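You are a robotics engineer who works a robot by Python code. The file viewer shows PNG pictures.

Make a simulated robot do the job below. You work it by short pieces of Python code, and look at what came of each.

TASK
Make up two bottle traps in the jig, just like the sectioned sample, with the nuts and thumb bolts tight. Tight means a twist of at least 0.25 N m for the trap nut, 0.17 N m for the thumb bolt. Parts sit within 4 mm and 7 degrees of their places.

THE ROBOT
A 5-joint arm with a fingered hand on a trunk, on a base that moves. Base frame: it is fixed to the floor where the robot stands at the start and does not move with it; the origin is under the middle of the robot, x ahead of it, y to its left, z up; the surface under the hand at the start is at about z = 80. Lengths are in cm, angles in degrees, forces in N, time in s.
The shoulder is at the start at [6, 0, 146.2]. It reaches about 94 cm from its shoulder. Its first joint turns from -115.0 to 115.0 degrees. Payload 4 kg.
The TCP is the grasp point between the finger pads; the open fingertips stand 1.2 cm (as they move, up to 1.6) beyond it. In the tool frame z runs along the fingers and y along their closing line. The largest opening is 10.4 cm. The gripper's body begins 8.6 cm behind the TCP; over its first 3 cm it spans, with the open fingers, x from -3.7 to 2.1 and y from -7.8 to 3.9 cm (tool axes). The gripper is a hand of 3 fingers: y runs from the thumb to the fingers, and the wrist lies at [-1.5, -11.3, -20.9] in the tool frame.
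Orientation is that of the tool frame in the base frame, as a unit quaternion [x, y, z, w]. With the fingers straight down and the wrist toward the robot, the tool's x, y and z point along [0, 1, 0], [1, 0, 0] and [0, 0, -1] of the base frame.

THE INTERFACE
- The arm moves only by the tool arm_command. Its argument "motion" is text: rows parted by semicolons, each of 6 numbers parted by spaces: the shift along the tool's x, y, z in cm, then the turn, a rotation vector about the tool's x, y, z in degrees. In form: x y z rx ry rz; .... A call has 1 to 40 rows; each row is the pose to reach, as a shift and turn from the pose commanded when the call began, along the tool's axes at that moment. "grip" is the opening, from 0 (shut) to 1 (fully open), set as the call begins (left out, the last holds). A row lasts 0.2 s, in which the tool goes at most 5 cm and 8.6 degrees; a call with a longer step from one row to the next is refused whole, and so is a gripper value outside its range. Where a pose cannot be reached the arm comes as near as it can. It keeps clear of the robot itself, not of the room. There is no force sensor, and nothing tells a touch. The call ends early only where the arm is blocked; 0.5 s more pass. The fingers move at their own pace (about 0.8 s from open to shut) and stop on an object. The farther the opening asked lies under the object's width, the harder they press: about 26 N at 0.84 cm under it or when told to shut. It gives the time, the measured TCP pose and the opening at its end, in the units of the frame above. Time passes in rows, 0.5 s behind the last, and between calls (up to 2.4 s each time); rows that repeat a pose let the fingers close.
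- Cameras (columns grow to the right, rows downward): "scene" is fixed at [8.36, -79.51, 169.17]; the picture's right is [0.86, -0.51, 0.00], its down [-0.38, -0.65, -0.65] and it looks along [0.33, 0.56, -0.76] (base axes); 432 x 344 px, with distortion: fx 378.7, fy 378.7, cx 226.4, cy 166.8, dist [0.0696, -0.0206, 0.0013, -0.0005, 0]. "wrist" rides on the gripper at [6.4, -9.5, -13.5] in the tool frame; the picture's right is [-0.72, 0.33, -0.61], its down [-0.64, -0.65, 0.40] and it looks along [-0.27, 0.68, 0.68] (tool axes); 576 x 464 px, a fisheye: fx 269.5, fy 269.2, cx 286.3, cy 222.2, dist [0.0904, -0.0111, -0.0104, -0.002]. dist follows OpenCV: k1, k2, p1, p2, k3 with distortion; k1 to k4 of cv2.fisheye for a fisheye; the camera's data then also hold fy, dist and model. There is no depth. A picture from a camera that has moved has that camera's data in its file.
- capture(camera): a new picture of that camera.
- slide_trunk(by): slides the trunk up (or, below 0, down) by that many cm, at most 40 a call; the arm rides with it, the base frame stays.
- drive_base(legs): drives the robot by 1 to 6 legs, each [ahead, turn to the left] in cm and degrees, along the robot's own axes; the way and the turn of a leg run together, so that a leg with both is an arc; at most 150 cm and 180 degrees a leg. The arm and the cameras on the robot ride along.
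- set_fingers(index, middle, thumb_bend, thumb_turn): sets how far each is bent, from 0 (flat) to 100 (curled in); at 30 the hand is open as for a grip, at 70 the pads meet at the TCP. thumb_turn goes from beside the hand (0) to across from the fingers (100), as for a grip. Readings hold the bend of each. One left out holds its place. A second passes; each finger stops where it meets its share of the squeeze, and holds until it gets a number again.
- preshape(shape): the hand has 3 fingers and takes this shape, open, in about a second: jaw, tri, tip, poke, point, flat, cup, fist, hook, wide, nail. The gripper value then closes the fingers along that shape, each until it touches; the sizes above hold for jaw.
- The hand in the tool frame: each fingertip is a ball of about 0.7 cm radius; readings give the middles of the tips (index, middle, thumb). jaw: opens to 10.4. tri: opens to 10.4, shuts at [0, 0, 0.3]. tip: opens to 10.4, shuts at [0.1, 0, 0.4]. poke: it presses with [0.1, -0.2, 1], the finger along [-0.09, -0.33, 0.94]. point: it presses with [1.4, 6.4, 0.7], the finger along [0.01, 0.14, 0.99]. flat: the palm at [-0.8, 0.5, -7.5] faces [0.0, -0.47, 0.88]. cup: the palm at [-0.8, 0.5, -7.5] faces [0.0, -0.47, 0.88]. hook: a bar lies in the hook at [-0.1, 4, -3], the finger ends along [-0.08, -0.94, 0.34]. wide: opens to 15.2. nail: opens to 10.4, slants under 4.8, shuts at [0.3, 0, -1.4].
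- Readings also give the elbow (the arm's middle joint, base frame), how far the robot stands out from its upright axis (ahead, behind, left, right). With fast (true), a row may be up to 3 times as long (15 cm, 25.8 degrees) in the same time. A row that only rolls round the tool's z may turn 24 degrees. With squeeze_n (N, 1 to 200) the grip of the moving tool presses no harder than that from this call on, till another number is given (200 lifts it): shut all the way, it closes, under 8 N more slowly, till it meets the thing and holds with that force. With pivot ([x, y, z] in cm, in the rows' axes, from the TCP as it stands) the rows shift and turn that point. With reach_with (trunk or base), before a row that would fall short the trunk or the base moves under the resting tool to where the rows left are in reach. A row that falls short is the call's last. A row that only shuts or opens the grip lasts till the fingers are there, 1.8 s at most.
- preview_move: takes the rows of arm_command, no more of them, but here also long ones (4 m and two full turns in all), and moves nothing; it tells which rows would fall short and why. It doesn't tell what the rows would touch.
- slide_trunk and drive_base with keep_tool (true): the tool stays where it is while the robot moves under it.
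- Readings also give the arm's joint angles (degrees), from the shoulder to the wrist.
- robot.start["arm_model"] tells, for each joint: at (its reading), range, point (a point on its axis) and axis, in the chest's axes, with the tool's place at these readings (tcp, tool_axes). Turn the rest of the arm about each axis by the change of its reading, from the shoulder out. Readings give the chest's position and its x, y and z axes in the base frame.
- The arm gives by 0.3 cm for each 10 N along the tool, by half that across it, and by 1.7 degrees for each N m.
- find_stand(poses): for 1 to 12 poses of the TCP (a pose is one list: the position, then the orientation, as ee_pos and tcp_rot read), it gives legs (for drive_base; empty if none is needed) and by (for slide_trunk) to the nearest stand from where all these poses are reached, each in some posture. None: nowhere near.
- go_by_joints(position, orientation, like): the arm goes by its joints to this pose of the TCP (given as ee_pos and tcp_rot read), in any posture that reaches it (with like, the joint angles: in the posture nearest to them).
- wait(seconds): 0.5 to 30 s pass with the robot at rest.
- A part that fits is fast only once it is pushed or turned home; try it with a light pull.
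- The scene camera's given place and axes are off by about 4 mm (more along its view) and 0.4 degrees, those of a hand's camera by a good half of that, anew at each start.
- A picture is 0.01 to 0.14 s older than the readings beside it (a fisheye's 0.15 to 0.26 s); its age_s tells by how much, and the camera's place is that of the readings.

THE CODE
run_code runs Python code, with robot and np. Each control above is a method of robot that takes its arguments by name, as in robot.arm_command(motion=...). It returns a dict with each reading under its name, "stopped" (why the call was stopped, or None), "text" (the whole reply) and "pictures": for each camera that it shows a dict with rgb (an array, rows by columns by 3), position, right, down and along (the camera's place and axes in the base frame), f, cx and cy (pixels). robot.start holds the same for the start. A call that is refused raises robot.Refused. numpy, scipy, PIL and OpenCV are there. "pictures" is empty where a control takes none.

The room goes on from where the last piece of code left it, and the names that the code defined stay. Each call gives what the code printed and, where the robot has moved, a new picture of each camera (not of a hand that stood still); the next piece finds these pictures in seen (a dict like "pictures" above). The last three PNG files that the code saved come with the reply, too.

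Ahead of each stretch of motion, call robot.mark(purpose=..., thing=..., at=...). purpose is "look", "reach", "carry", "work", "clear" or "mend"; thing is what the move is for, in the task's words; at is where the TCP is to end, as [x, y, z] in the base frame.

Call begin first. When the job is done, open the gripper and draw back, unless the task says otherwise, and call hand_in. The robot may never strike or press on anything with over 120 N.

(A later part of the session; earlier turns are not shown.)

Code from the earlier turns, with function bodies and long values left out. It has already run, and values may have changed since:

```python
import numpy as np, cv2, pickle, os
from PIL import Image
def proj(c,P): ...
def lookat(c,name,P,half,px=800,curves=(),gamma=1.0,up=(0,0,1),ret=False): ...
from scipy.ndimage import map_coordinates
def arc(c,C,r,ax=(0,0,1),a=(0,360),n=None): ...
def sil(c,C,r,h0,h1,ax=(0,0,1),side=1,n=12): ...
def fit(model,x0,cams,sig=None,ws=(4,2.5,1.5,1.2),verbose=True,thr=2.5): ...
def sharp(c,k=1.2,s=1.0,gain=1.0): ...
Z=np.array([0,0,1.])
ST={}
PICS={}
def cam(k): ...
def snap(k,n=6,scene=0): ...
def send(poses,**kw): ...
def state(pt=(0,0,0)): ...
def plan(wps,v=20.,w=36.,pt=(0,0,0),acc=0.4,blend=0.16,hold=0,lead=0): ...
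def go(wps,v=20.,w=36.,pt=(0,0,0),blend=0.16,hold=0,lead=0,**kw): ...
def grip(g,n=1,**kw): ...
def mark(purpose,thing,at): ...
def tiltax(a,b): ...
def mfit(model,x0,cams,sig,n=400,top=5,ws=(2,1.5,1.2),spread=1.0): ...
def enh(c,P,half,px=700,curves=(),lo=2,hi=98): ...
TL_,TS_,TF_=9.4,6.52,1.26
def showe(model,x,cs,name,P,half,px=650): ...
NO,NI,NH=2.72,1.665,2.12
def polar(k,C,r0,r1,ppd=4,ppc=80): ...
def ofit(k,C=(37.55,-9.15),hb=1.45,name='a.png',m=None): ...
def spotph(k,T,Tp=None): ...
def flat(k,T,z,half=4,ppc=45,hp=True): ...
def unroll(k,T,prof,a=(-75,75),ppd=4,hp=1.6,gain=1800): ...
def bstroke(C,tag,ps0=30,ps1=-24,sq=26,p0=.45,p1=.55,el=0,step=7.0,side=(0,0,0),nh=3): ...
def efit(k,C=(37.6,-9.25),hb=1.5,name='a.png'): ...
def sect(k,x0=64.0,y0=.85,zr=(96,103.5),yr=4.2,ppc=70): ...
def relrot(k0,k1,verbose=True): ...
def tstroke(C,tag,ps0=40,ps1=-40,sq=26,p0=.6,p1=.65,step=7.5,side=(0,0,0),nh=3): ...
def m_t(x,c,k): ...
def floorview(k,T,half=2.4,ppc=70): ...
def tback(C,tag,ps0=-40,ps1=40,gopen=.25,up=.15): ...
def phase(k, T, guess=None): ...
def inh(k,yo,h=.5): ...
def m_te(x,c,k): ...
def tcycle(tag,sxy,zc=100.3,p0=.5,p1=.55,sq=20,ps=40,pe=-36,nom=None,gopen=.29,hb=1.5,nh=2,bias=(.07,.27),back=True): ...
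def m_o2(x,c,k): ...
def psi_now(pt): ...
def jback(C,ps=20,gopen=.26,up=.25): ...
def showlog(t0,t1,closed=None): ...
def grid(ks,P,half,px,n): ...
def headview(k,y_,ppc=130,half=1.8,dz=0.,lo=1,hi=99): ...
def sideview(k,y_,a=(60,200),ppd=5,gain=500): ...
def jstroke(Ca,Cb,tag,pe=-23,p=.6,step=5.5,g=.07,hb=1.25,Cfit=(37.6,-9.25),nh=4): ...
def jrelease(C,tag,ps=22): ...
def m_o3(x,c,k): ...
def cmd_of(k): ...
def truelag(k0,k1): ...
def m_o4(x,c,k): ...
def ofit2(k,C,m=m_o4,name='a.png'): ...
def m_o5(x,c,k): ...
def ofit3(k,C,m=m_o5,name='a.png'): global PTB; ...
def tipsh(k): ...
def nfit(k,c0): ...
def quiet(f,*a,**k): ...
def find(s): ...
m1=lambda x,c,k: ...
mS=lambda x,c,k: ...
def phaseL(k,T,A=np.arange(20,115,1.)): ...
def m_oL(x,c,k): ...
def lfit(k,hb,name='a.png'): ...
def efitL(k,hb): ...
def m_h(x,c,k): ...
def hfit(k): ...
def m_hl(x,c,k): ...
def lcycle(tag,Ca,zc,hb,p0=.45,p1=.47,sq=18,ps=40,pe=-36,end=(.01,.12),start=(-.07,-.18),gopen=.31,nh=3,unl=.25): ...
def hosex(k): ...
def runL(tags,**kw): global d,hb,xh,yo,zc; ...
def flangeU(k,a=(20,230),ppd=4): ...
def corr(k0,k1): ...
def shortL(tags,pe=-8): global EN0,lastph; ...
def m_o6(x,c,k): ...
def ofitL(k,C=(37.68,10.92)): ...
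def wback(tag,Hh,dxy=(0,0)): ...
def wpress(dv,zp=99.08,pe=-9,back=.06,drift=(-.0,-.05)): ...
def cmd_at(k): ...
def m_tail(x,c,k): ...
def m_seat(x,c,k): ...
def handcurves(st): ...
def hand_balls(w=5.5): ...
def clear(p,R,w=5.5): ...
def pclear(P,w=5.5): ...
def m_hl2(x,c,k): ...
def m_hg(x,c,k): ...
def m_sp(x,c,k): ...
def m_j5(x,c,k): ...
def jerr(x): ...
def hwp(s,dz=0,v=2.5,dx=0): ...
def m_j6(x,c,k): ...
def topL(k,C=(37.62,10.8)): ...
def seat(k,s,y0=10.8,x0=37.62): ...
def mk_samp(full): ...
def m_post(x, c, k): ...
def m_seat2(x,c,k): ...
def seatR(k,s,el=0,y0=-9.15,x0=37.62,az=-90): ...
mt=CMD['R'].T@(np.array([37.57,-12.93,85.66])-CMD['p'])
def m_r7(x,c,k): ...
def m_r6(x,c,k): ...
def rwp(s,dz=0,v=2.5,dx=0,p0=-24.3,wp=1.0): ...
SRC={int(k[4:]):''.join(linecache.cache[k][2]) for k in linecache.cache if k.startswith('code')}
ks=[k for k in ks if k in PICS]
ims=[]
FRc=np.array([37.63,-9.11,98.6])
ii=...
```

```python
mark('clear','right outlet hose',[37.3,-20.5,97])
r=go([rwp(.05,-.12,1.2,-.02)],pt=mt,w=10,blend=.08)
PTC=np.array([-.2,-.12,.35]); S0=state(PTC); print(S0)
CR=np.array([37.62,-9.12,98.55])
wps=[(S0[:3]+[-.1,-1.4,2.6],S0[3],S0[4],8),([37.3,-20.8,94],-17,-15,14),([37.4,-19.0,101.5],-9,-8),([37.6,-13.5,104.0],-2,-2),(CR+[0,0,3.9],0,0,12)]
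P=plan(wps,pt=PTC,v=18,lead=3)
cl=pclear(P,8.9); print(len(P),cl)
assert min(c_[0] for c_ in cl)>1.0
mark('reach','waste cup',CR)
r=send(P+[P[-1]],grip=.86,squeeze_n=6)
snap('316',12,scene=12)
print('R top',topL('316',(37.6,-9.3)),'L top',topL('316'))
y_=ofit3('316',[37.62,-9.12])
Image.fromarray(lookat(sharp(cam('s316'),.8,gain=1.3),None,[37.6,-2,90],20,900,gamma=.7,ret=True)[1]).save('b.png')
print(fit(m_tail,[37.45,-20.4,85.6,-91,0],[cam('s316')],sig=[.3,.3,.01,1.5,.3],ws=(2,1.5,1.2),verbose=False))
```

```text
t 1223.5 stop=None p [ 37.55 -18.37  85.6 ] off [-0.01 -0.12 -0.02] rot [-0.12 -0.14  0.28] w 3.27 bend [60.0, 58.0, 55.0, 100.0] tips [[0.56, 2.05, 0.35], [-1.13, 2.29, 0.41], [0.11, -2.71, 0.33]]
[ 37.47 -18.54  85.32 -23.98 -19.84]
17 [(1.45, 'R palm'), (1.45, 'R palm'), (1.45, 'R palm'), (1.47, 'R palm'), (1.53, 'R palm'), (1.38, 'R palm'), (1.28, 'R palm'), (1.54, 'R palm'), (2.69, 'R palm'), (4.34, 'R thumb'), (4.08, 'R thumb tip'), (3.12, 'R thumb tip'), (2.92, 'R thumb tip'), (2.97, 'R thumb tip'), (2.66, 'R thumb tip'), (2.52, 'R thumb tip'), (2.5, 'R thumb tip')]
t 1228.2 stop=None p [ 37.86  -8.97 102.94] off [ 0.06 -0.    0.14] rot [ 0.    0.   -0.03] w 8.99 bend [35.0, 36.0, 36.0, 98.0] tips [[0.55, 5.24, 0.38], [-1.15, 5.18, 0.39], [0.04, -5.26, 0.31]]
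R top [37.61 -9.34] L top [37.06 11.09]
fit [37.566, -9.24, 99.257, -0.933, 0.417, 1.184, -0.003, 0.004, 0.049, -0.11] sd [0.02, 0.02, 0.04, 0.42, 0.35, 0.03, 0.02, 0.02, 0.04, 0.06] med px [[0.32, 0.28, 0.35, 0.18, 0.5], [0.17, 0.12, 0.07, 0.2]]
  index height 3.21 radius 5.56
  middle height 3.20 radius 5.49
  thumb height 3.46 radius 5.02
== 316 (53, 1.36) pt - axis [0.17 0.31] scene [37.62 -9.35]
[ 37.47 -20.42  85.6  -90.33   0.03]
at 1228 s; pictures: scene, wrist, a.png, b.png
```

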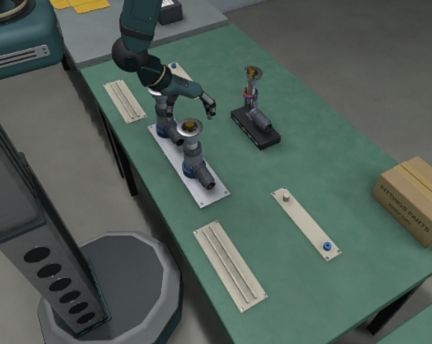

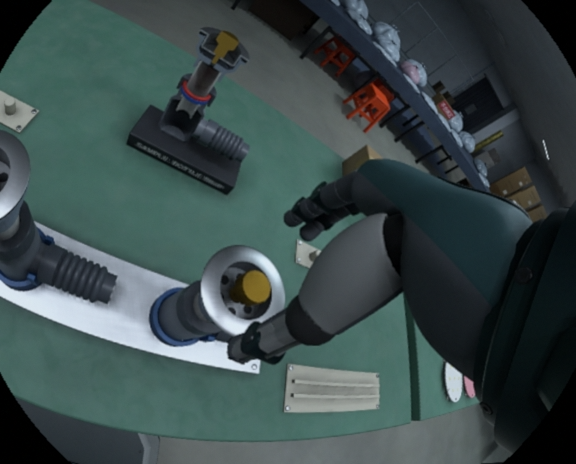

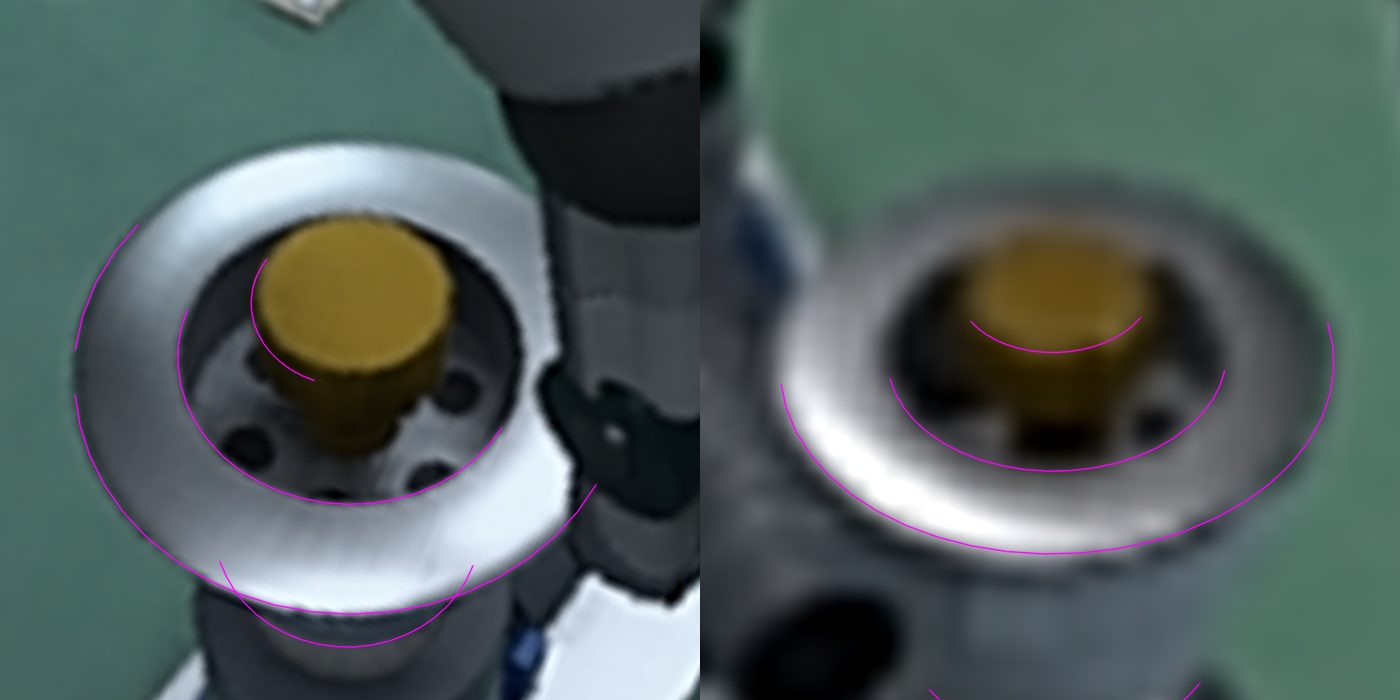

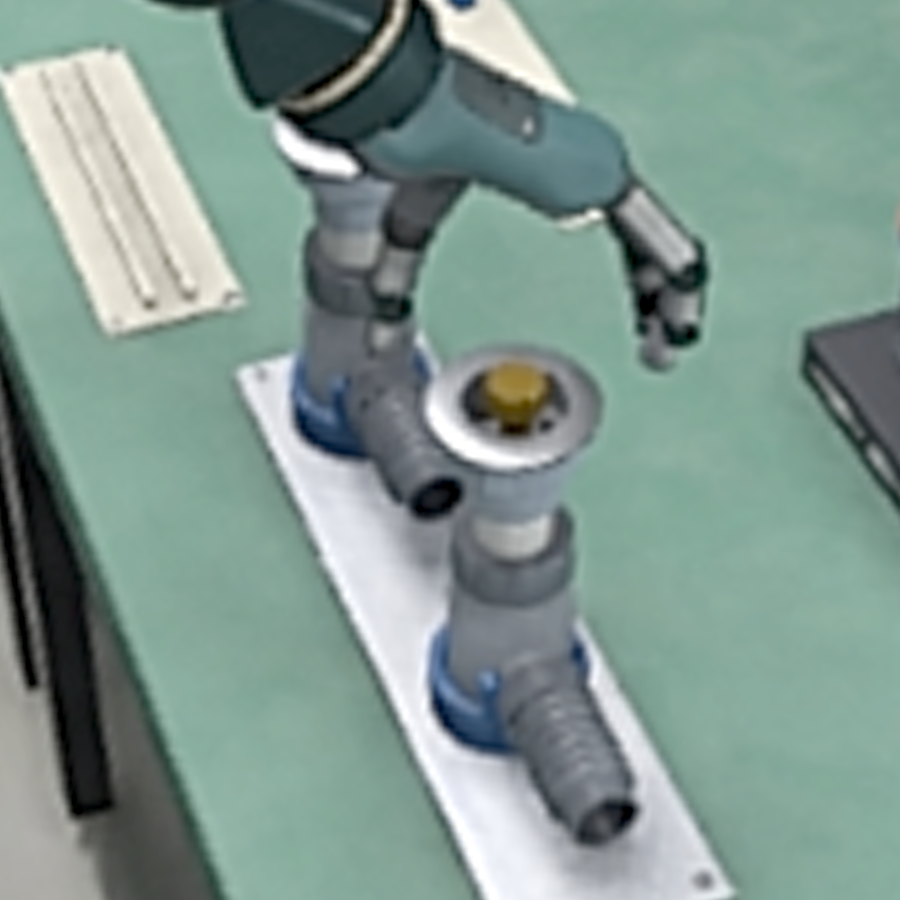

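```python
a=ST['R'].T@(np.r_[y_[:2],ST['p'][2]]-ST['p']); print(a)
S0=state(PTC); dv=ST['R']@np.array([a[0]+.12,a[1]+.12,0]); G=np.r_[S0[:2]+dv[:2],98.5]; print(G)
mark('reach','waste cup',G)
r=go([(G+2*Z,0,0,8),(G,0,0,6)],pt=PTC,blend=.1,grip=.8)
r=grip(0,n=3,squeeze_n=5)
snap('317',10,scene=12)
print(topL('317',(37.6,-9.3)))
Image.fromarray(np.hstack([enh(cam(k),[37.6,-9.15,96],7,700)[1] for k in ('317','s317')])).save('a.png')
```

```text
[-0.35 -0.19  0.  ]
[37.48 -9.31 98.5 ]
t 1229.7 stop=None p [37.69 -9.19 98.89] off [ 0.03 -0.03  0.04] rot [-0.03 -0.16 -0.12] w 8.17 bend [38.0, 38.0, 39.0, 98.0] tips [[0.59, 4.87, 0.38], [-1.17, 4.95, 0.46], [-0.01, -5.09, 0.28]]
t 1231.1 stop=None p [37.7  -9.19 98.84] off [ 0.04 -0.03 -0.01] rot [-0.12 -0.23 -0.12] w 6.25 bend [45.0, 46.0, 47.0, 100.0] tips [[0.65, 4.06, 0.45], [-1.15, 3.88, 0.42], [0.01, -3.88, 0.35]]
[37.97 -9.3 ]
at 1231 s; pictures: scene, wrist, a.png
```

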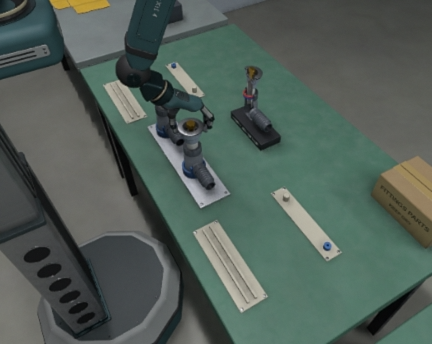

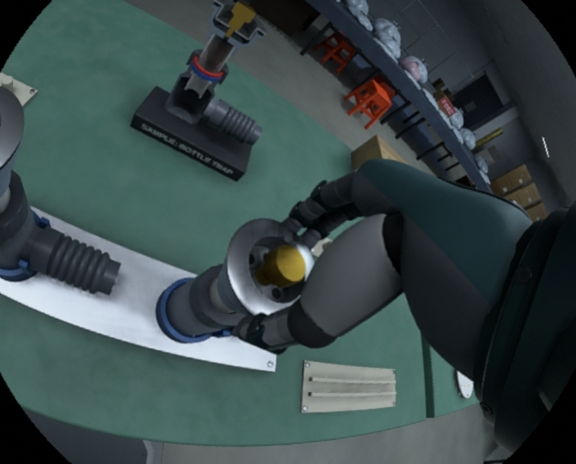

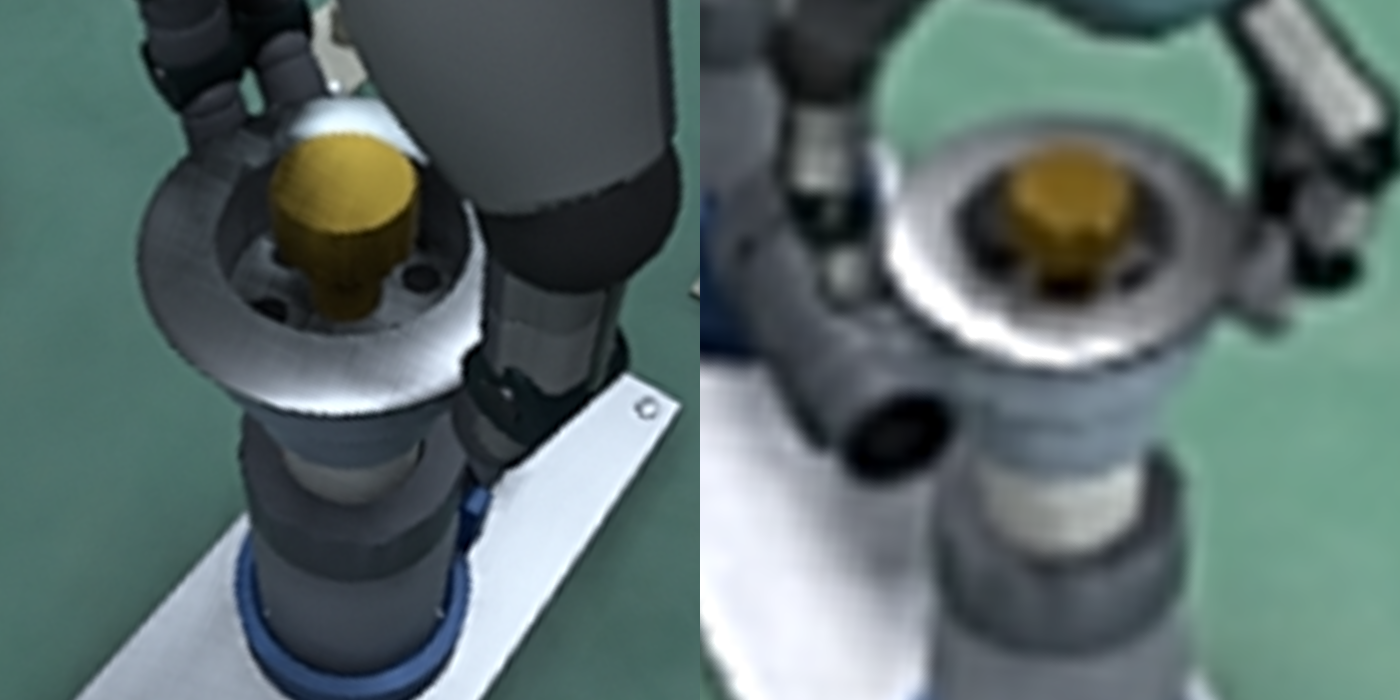

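```python
G1=G+[-.35,0,0]
mark('work','waste cup',G1+2.4*Z)
r=go([(G1+.1*Z,0,0,1.2),(G1+2.4*Z,0,0,2.5)],pt=PTC,blend=.1,hold=1)
snap('318',12,scene=16)
Image.fromarray(np.hstack([enh(cam(k),[37.6,-9.15,96],7,800)[1] for k in ('318','s318')])).save('a.png')
```

```text
t 1233.2 stop=None p [ 37.25  -9.2  101.21] off [-0.06 -0.04 -0.04] rot [-0.12 -0.23  0.07] w 6.21 bend [45.0, 46.0, 47.0, 100.0] tips [[0.65, 4.06, 0.45], [-1.15, 3.88, 0.42], [0.01, -3.88, 0.35]]
at 1233 s; pictures: scene, wrist, a.png
```

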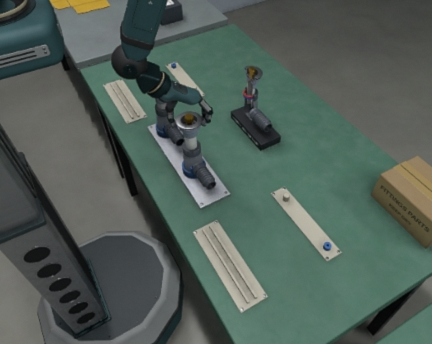

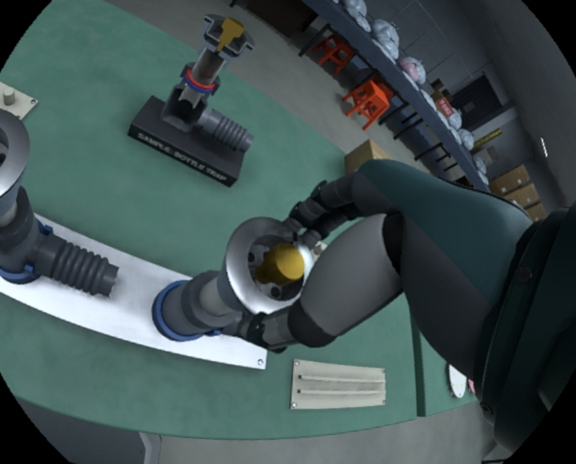

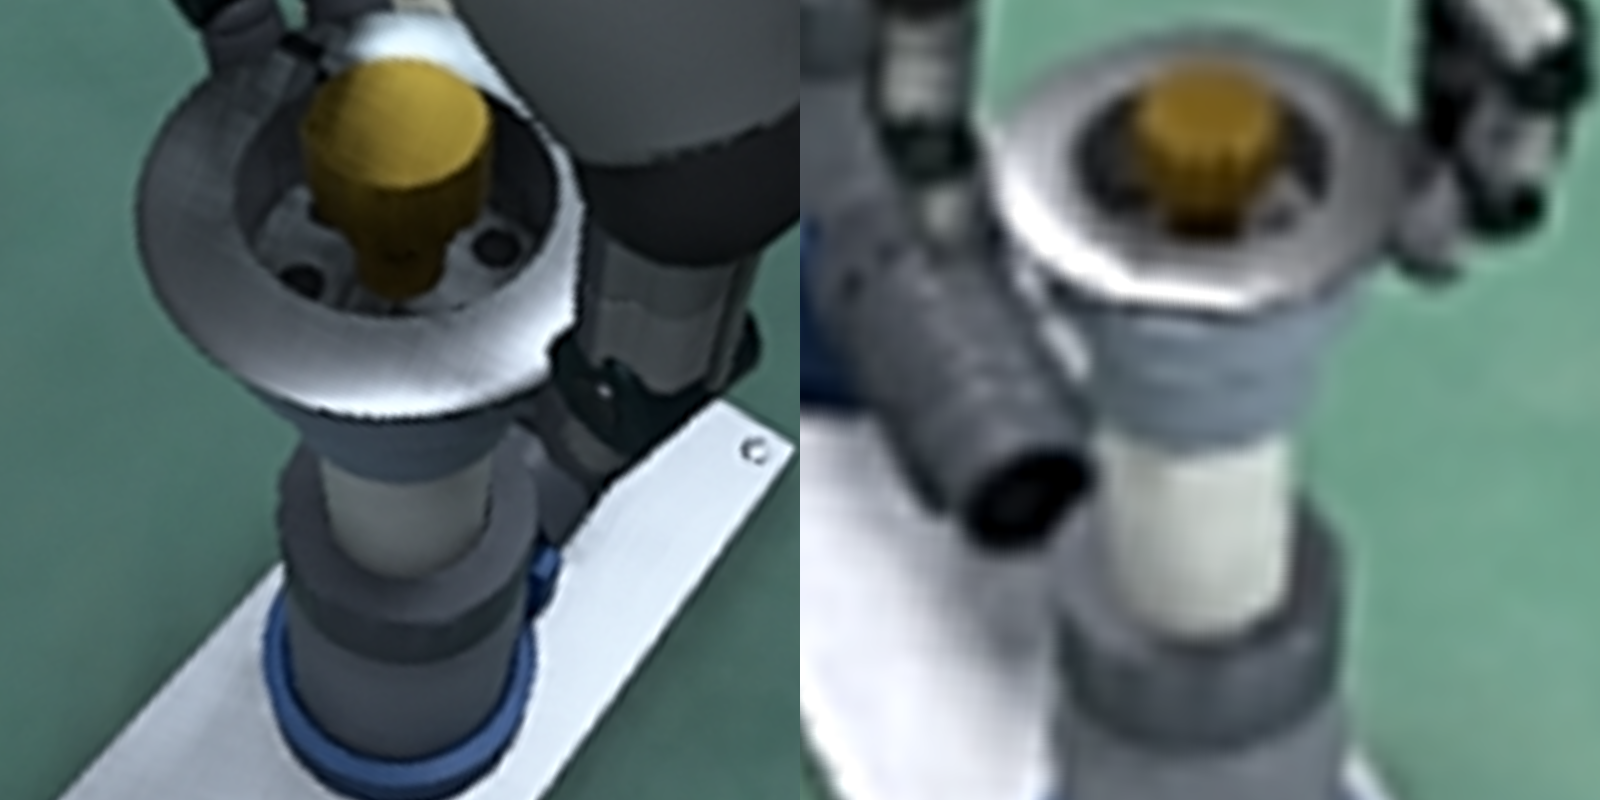

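```python
def liftcheck(k,C):
    ims=[]
    for kk,o in ((k,[0,0,0]),('s'+k,[0,-.15,0])):
        c=cam(kk); T=np.r_[C,95.65]+o
        ims.append(enh(c,T,3.6,460)[1]); ims.append(enh(c,T,3.6,460,curves=[arc(c,T,1.6,a=(-90,90)),(arc(c,T+.95*Z,2.06,a=(-90,90)),(0,255,255))])[1])
    Image.fromarray(np.hstack(ims)).save('a.png')
liftcheck('318',[37.58,-9.15])
```

```text
at 1233 s; pictures: a.png
```

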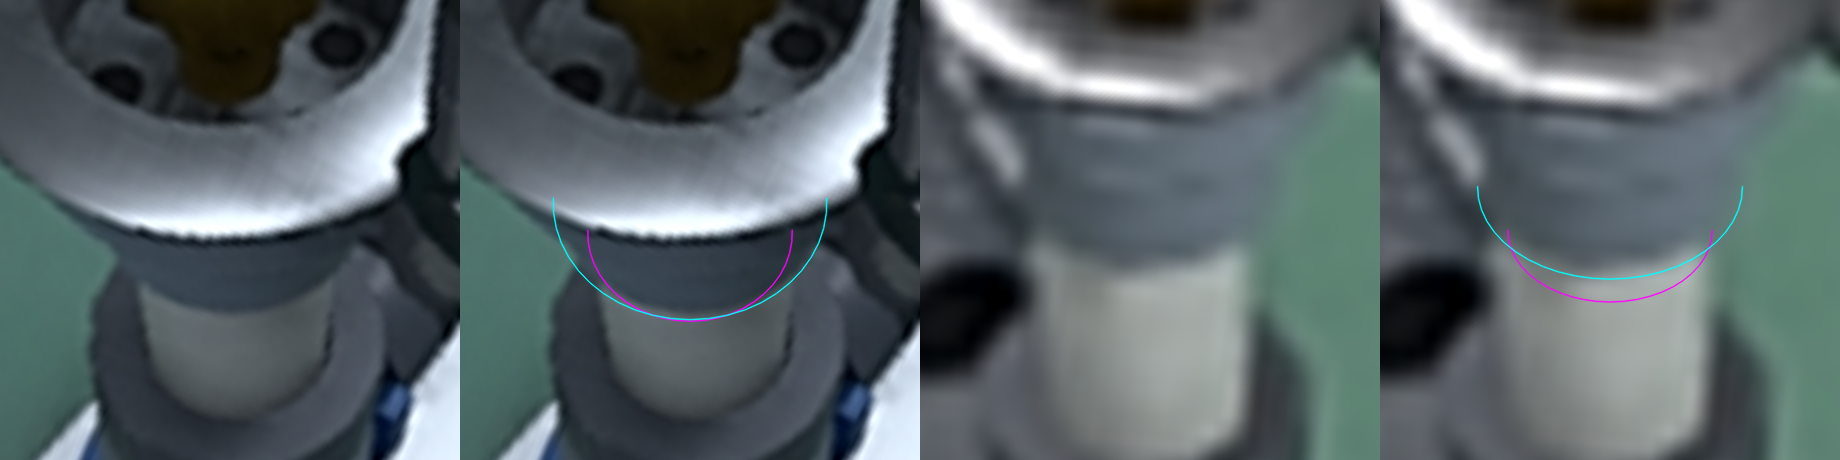

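```python
def prof(k,C):
    c=cam(k); out=[]
    for z in np.arange(97.2,93.0,-.25):
        uv=proj(c,arc(c,np.r_[C,z],1.6,a=(-25,25),n=7)); out.append(map_coordinates(c['f32'].mean(2),[uv[:,1],uv[:,0]],order=3).mean())
    return np.round(out).astype(int)
print(np.arange(97.2,93.0,-.25).round(2))
for k in ['s68','s70','s71','s76','s318']: print(k,prof(k,[37.6,-9.28]))
Image.fromarray(np.hstack([enh(cam(k),[37.6,-9.28,95.65],3.6,460)[1] for k in ['s68','s71','s76','s318']])).save('a.png')
```

```text
[97.2  96.95 96.7  96.45 96.2  95.95 95.7  95.45 95.2  94.95 94.7  94.45 94.2  93.95 93.7  93.45 93.2 ]
s68 [ 44  43  40  49  92 152 163 148 146 148 148 146 143 140 136 132 128]
s70 [ 81  82  81  76  80 106 130 136 133 132 132 131 130 128 126 124 121]
s71 [ 83  82  82  80  79  82  83  82  83  92 109 123 128 127 125 122 120]
s76 [ 85  86  97 115 128 130 129 130 130 130 131 131 130 128 125 122 118]
s318 [ 82  82  82  92 111 127 131 131 131 131 132 131 130 128 126 123 119]
at 1233 s; pictures: a.png
```

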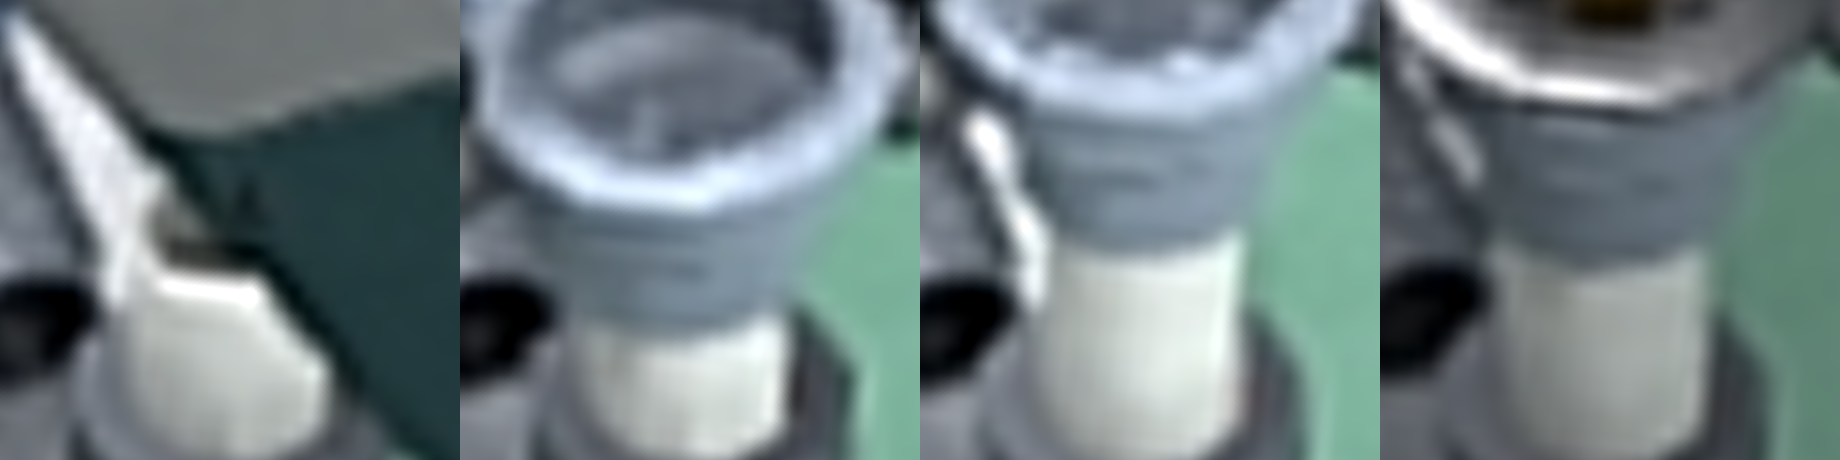

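```python
mark('work','waste cup',G1+2.8*Z)
r=go([(G1+2.8*Z,0,0,2.)],pt=PTC,blend=.08,hold=1)
snap('319',12,scene=16)
for k in ['s76','s318','s319']: print(k,prof(k,[37.6,-9.28]))
Image.fromarray(np.hstack([enh(cam(k),[37.6,-9.28,95.65],3.6,600)[1] for k in ['s318','s319','319']])).save('a.png')
```

```text
t 1234.2 stop=None p [ 37.38  -9.22 101.81] off [ 0.07 -0.06  0.16] rot [-0.12 -0.23  0.05] w 6.20 bend [45.0, 46.0, 47.0, 100.0] tips [[0.65, 4.06, 0.45], [-1.12, 3.82, 0.36], [0.01, -3.88, 0.35]]
s76 [ 85  86  97 115 128 130 129 130 130 130 131 131 130 128 125 122 118]
s318 [ 82  82  82  92 111 127 131 131 131 131 132 131 130 128 126 123 119]
s319 [ 86  92 107 119 124 126 127 128 129 130 131 131 131 130 128 125 121]
at 1234 s; pictures: scene, wrist, a.png
```

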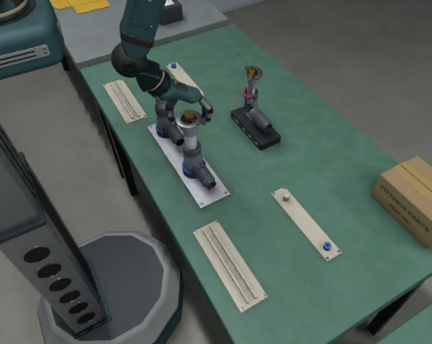

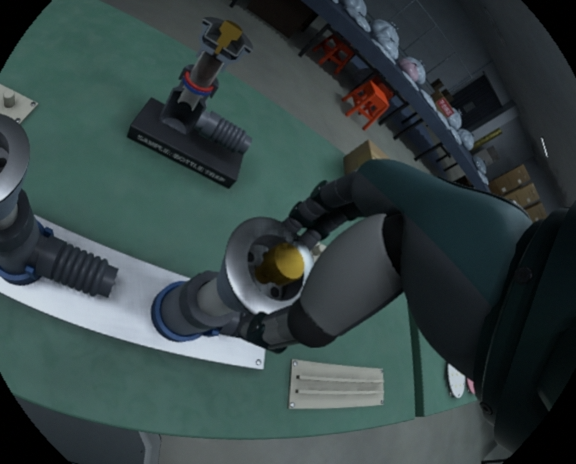

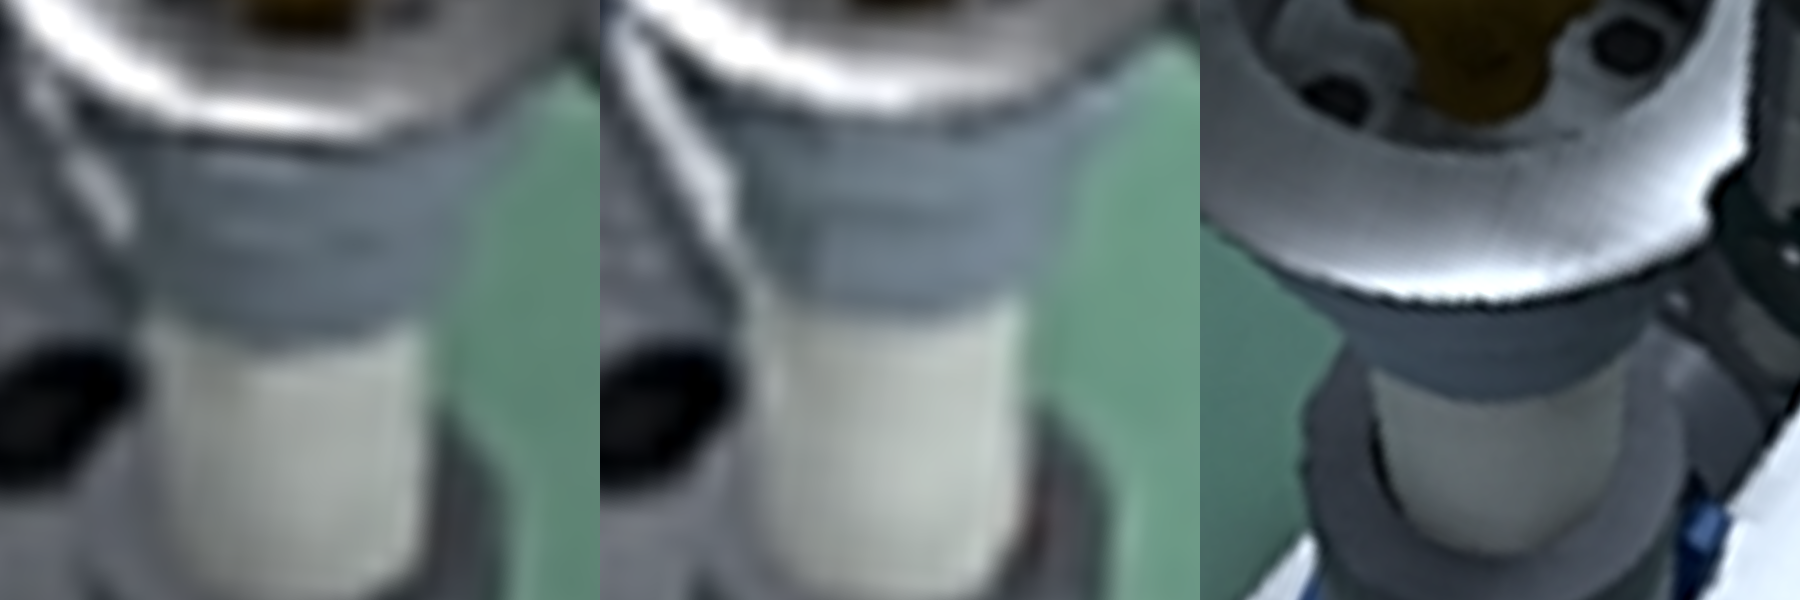

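```python
mark('work','waste cup',G1-.2*Z)
r=go([(G1+2.0*Z,0,0,1.5),(G1+.2*Z,0,0,2.5),(G1-.25*Z,0,0,1.5)],pt=PTC,blend=.1,hold=1)
snap('320',12,scene=16)
for k in ['s316','s317','s320']: print(k,prof(k,[37.6,-9.28]),topL(k[1:],(37.6,-9.3)))
Image.fromarray(np.hstack([enh(cam(k),[37.6,-9.15,94],9,700)[1] for k in ('320','s320')])).save('a.png')
```

```text
t 1236.4 stop=None p [37.28 -9.12 98.81] off [-0.03  0.04  0.21] rot [-0.09 -0.07  0.06] w 5.01 bend [50.0, 52.0, 51.0, 100.0] tips [[0.64, 3.41, 0.38], [-1.06, 3.06, 0.42], [-0.01, -3.15, 0.35]]
s316 [151 103  79  79  83  84  83  81  79  79  79  77  77  84  98 108 107] [37.61 -9.34]
s317 [112  78  79  83  84  83  78  75  78  81  80  78  82  92 102 105 103] [37.97 -9.3 ]
s320 [ 88  99 115 126 130 131 131 132 132 134 134 134 134 133 131 128 125] [37.79 -9.63]
at 1237 s; pictures: scene, wrist, a.png
```

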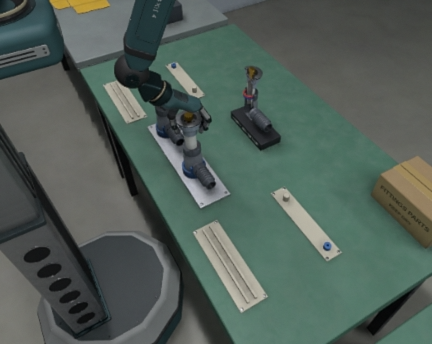

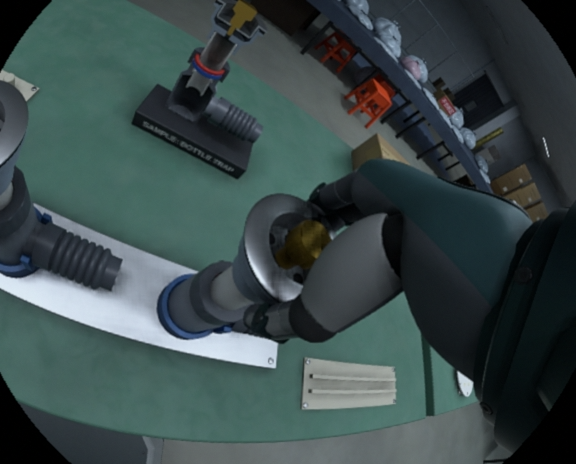

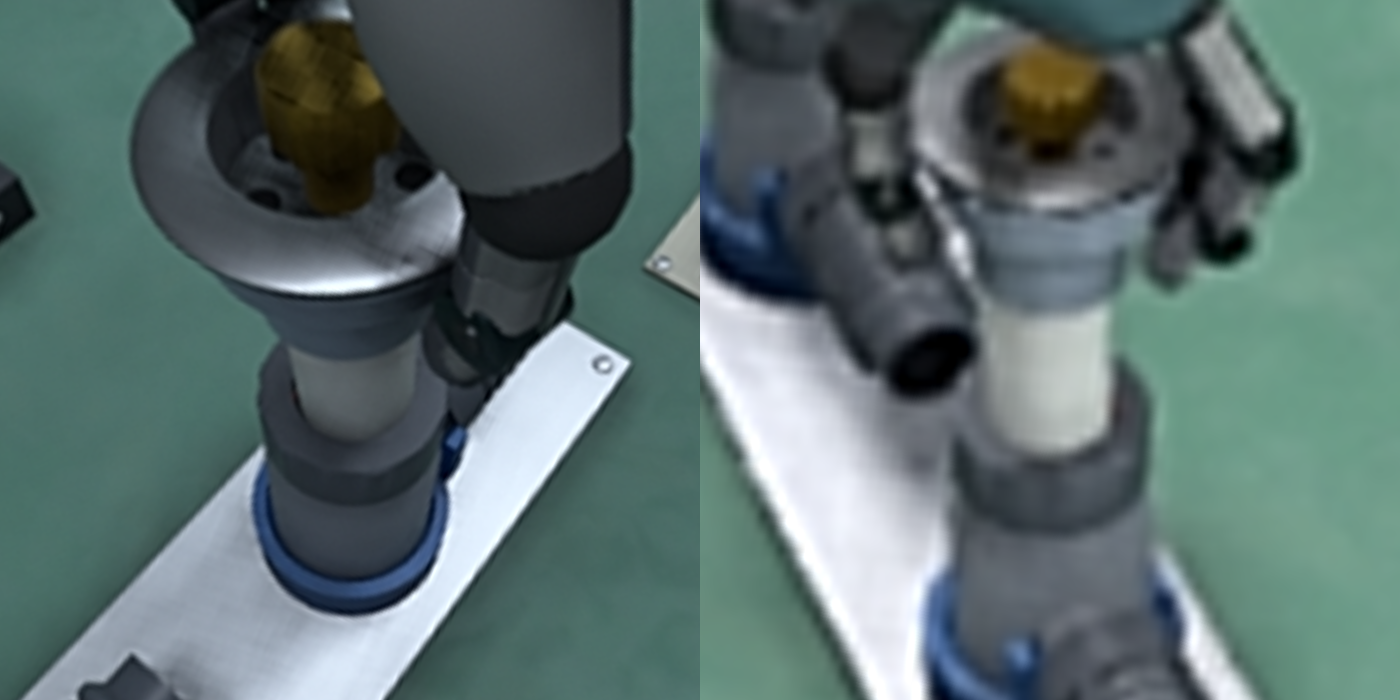

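```python
def m_stk(x,c,k):
    T=np.array(x[:3]); ax=tiltax(x[3],x[4]); B=np.array([x[5],x[6],81.12]); ab=tiltax(x[7],x[8])
    if c['model']=='radial':
        o=np.array([x[9],x[10],0]); T=T+o; B=B+o
        return [arc(c,T+1.19*ax,1.25,ax,(-60,60)),arc(c,T-.15*ax,3.56,ax,(-80,40)),arc(c,T,2.18,ax,(-70,70)),arc(c,T-5.03*ax,2.06,ax,(-55,55)),sil(c,T,1.6,-8.2,-6.2,ax,1,6),sil(c,T,1.6,-9.3,-7.8,ax,-1,5),
                arc(c,B+(10.9-NH+.05)*ab,NO,ab,(-70,70)),arc(c,B+10.9*ab,NI,ab,(-50,50)),arc(c,B,3.56,a=(-90,-15))]
    return [arc(c,T-.12*ax,3.55,ax,(-125,-90)),arc(c,T-.2*ax,3.55,ax,(-80,25)),arc(c,T,2.2,ax,(-110,30)),arc(c,T-5.03*ax,2.06,ax,(-45,45)),sil(c,T,1.6,-9.0,-7.2,ax,1,5),sil(c,T,1.6,-9.0,-7.2,ax,-1,5),
            arc(c,B+10.9*ab,NI,ab,(-85,50)),arc(c,B+10.9*ab,NO-.08,ab,(-100,60)),arc(c,B+(10.9-NH+.05)*ab,NO,ab,(-70,60)),arc(c,B,3.56,a=(-80,60))]
def stk(k,zt,C=(37.55,-9.15),B=(37.62,-9.12),sz=.25):
    cs=[cam(k),cam('s'+k)]
    z=mfit(m_stk,[C[0],C[1],zt,0,0,B[0],B[1],0,0,0,-.12],cs,sig=[.4,.4,sz,2.5,2.5,.15,.15,1,1,.12,.12],n=3000,top=8)
    showe(m_stk,z,cs,'a.png',[37.6,B[1],zt-7],9,800); ax=tiltax(z[3],z[4]); ab=tiltax(z[7],z[8]); Bb=np.r_[z[5:7],81.12]
    at=lambda h:((z[:3]+ax*(81.12+h-z[2])/ax[2])-(Bb+ab*h))[:2].round(2)
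    print(k,'top',z[:3].round(2),'lean',(ax[:2]*57.3).round(1),'body lean',(ab[:2]*57.3).round(1),'off axis at top',at(z[2]-81.12),'nut',at(10.9),'foot',at(z[2]-81.12-12.95)); return z
s319=stk('319',102.05); s320=stk('320',102.1); print(TL_,TS_,TF_)
```

```text
fit [37.757, -9.069, 101.995, 1.046, 1.298, 37.696, -9.171, -0.199, -0.003, -0.026, -0.096] sd [0.02, 0.02, 0.04, 0.21, 0.21, 0.02, 0.02, 0.15, 0.14, 0.04, 0.05] med px [[0.08, 0.24, 0.17, 0.24, 0.24, 0.15, 0.25, 0.25, 0.19, 0.06], [0.34, 0.14, 0.12, 0.46, 0.56, 1.11, 0.1, 0.09, 0.06]]
319 top [ 37.76  -9.07 101.99] lean [1.  1.3] body lean [-0.2 -0. ] off axis at top [0.13 0.1 ] nut [-0.08 -0.12] foot [-0.15 -0.19]
fit [37.77, -8.797, 101.92, 1.027, 1.785, 37.627, -9.21, -0.184, -0.227, 0.02, 0.007] sd [0.02, 0.02, 0.03, 0.22, 0.24, 0.02, 0.02, 0.14, 0.14, 0.04, 0.04] med px [[0.09, 0.14, 0.22, 0.61, 0.32, 0.17, 0.45, 0.3, 0.27, 0.06], [0.14, 0.29, 0.27, 0.08, 0.43, 0.81, 0.08, 0.12, 0.14]]
320 top [ 37.77  -8.8  101.92] lean [1.  1.8] body lean [-0.2 -0.2] off axis at top [0.21 0.5 ] nut [0.   0.15] foot [-0.06  0.04]
9.4 6.52 1.26
at 1237 s; pictures: a.png
```

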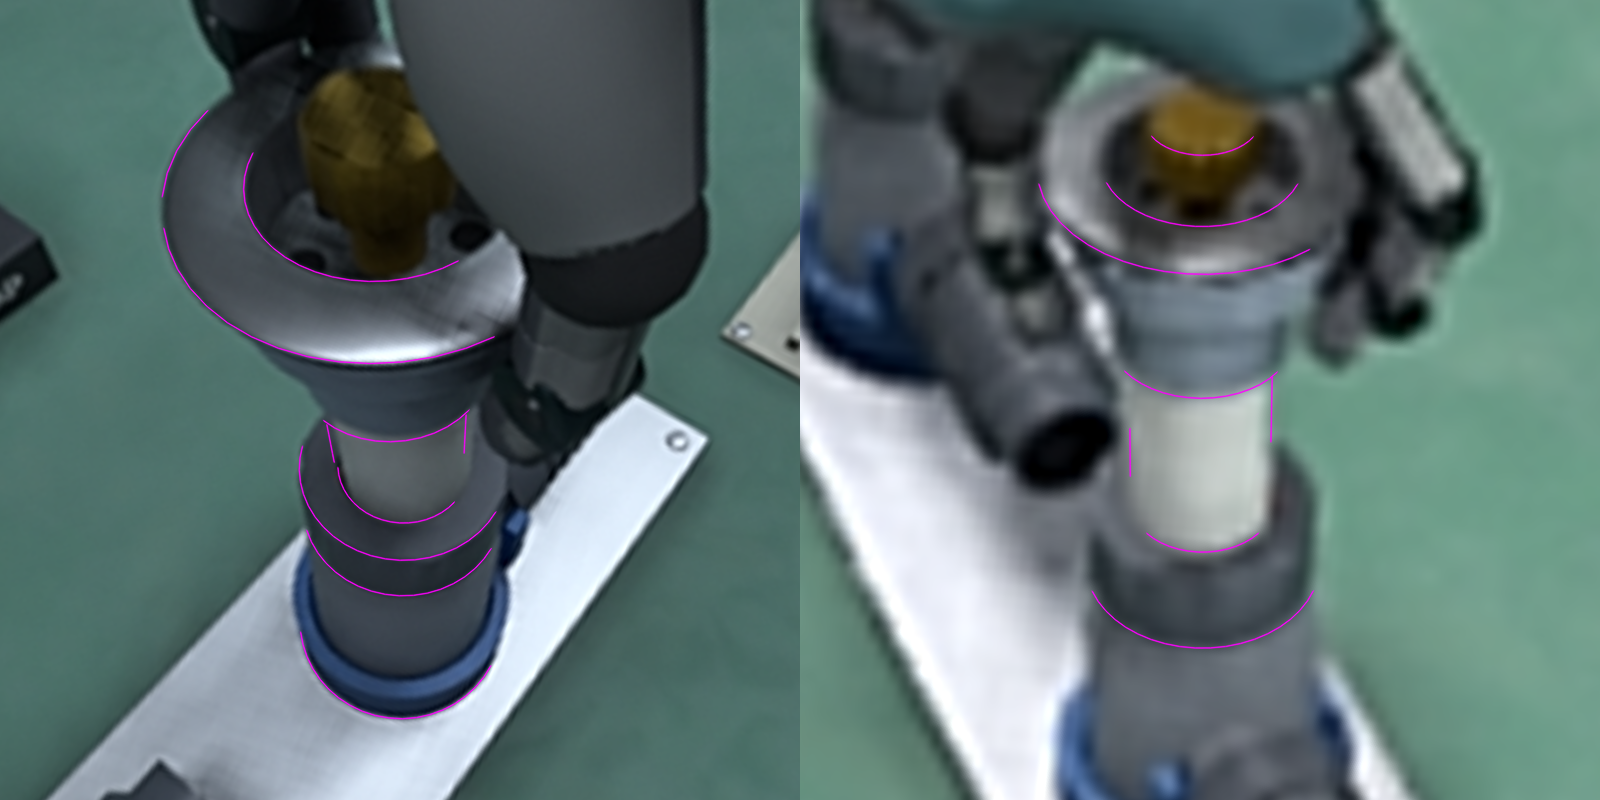

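```python
print(NI,NO,NH)
ims=[lookat(sharp(cam(k),.9,gain=g_),None,[37.62,-9.15,92.6],3.4,620,gamma=.7,ret=True)[1] for k,g_ in (('317',2.2),('319',2.2),('320',2.2),('s317',1.4),('s319',1.4),('s320',1.4))]
Image.fromarray(np.vstack([np.hstack(ims[:3]),np.hstack(ims[3:])])).save('b.png')
def m_tn(x,c,k):
    N=np.array([x[0],x[1],92.02]); 
    if c['model']=='radial': N=N+[x[6],x[7],0]
    T=N+[x[2],x[3],0]; ax=tiltax(x[4],x[5]); Rt=x[8]
    if c['model']=='radial':
        return [sil(c,T,Rt+.02,2.6,4.0,ax,1,6),sil(c,T,Rt+.02,.4,2.0,ax,-1,6),sil(c,T,Rt+.02,.3,1.3,ax,1,4),arc(c,N-(NH-.05)*Z,NO,a=(-70,70)),sil(c,N,NO,-2,-.3,Z,1,5),arc(c,N,NI,a=(-40,40))]
    return [sil(c,T,Rt,.9,2.7,ax,1,7),sil(c,T,Rt,.9,2.7,ax,-1,7),arc(c,N,NI,a=(-40,40)),arc(c,N,NO-.08,a=(-115,100)),arc(c,N-(NH-.05)*Z,NO,a=(-70,60))]
def tn(k,N=(37.62,-9.15)):
    cs=[cam(k),cam('s'+k)]
    z=mfit(m_tn,[N[0],N[1],-.05,0,.5,.5,0,-.1,1.6],cs,sig=[.12,.12,.15,.15,1.5,1.5,.12,.12,.02],n=1500,top=6)
    showe(m_tn,z,cs,'a.png',[N[0],N[1],93],4.5,800); print(k,'tube off in nut',z[2:4].round(2),'lean',z[4:6].round(1)); return z
for k in ['318','319','320']: tn(k)
```

```text
1.665 2.72 2.12
fit [37.521, -9.26, -0.01, -0.002, 0.506, 0.766, -0.035, -0.038, 1.604] sd [0.01, 0.01, 0.06, 0.06, 1.21, 1.33, 0.05, 0.05, 0.01] med px [[0.31, 0.18, 0.18, 0.24, 0.17], [0.09, 0.46, 0.05, 0.08, 0.2, 0.05]]
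318 tube off in nut [-0.01 -0.  ] lean [0.5 0.8]
fit [37.645, -9.178, -0.117, -0.036, 0.387, 0.885, -0.076, -0.087, 1.603] sd [0.02, 0.01, 0.05, 0.06, 1.09, 1.24, 0.05, 0.05, 0.01] med px [[0.04, 0.08, 0.18, 0.33, 0.12], [0.09, 0.43, 0.07, 0.09, 0.34, 0.05]]
319 tube off in nut [-0.12 -0.04] lean [0.4 0.9]
fit [37.596, -9.241, -0.103, 0.009, 0.132, 1.179, -0.031, -0.012, 1.607] sd [0.01, 0.02, 0.06, 0.07, 1.17, 1.32, 0.05, 0.05, 0.01] med px [[0.11, 0.22, 0.51, 0.32, 0.26], [0.13, 0.44, 0.17, 0.07, 0.29, 0.07]]
320 tube off in nut [-0.1   0.01] lean [0.1 1.2]
at 1237 s; pictures: b.png, a.png
```

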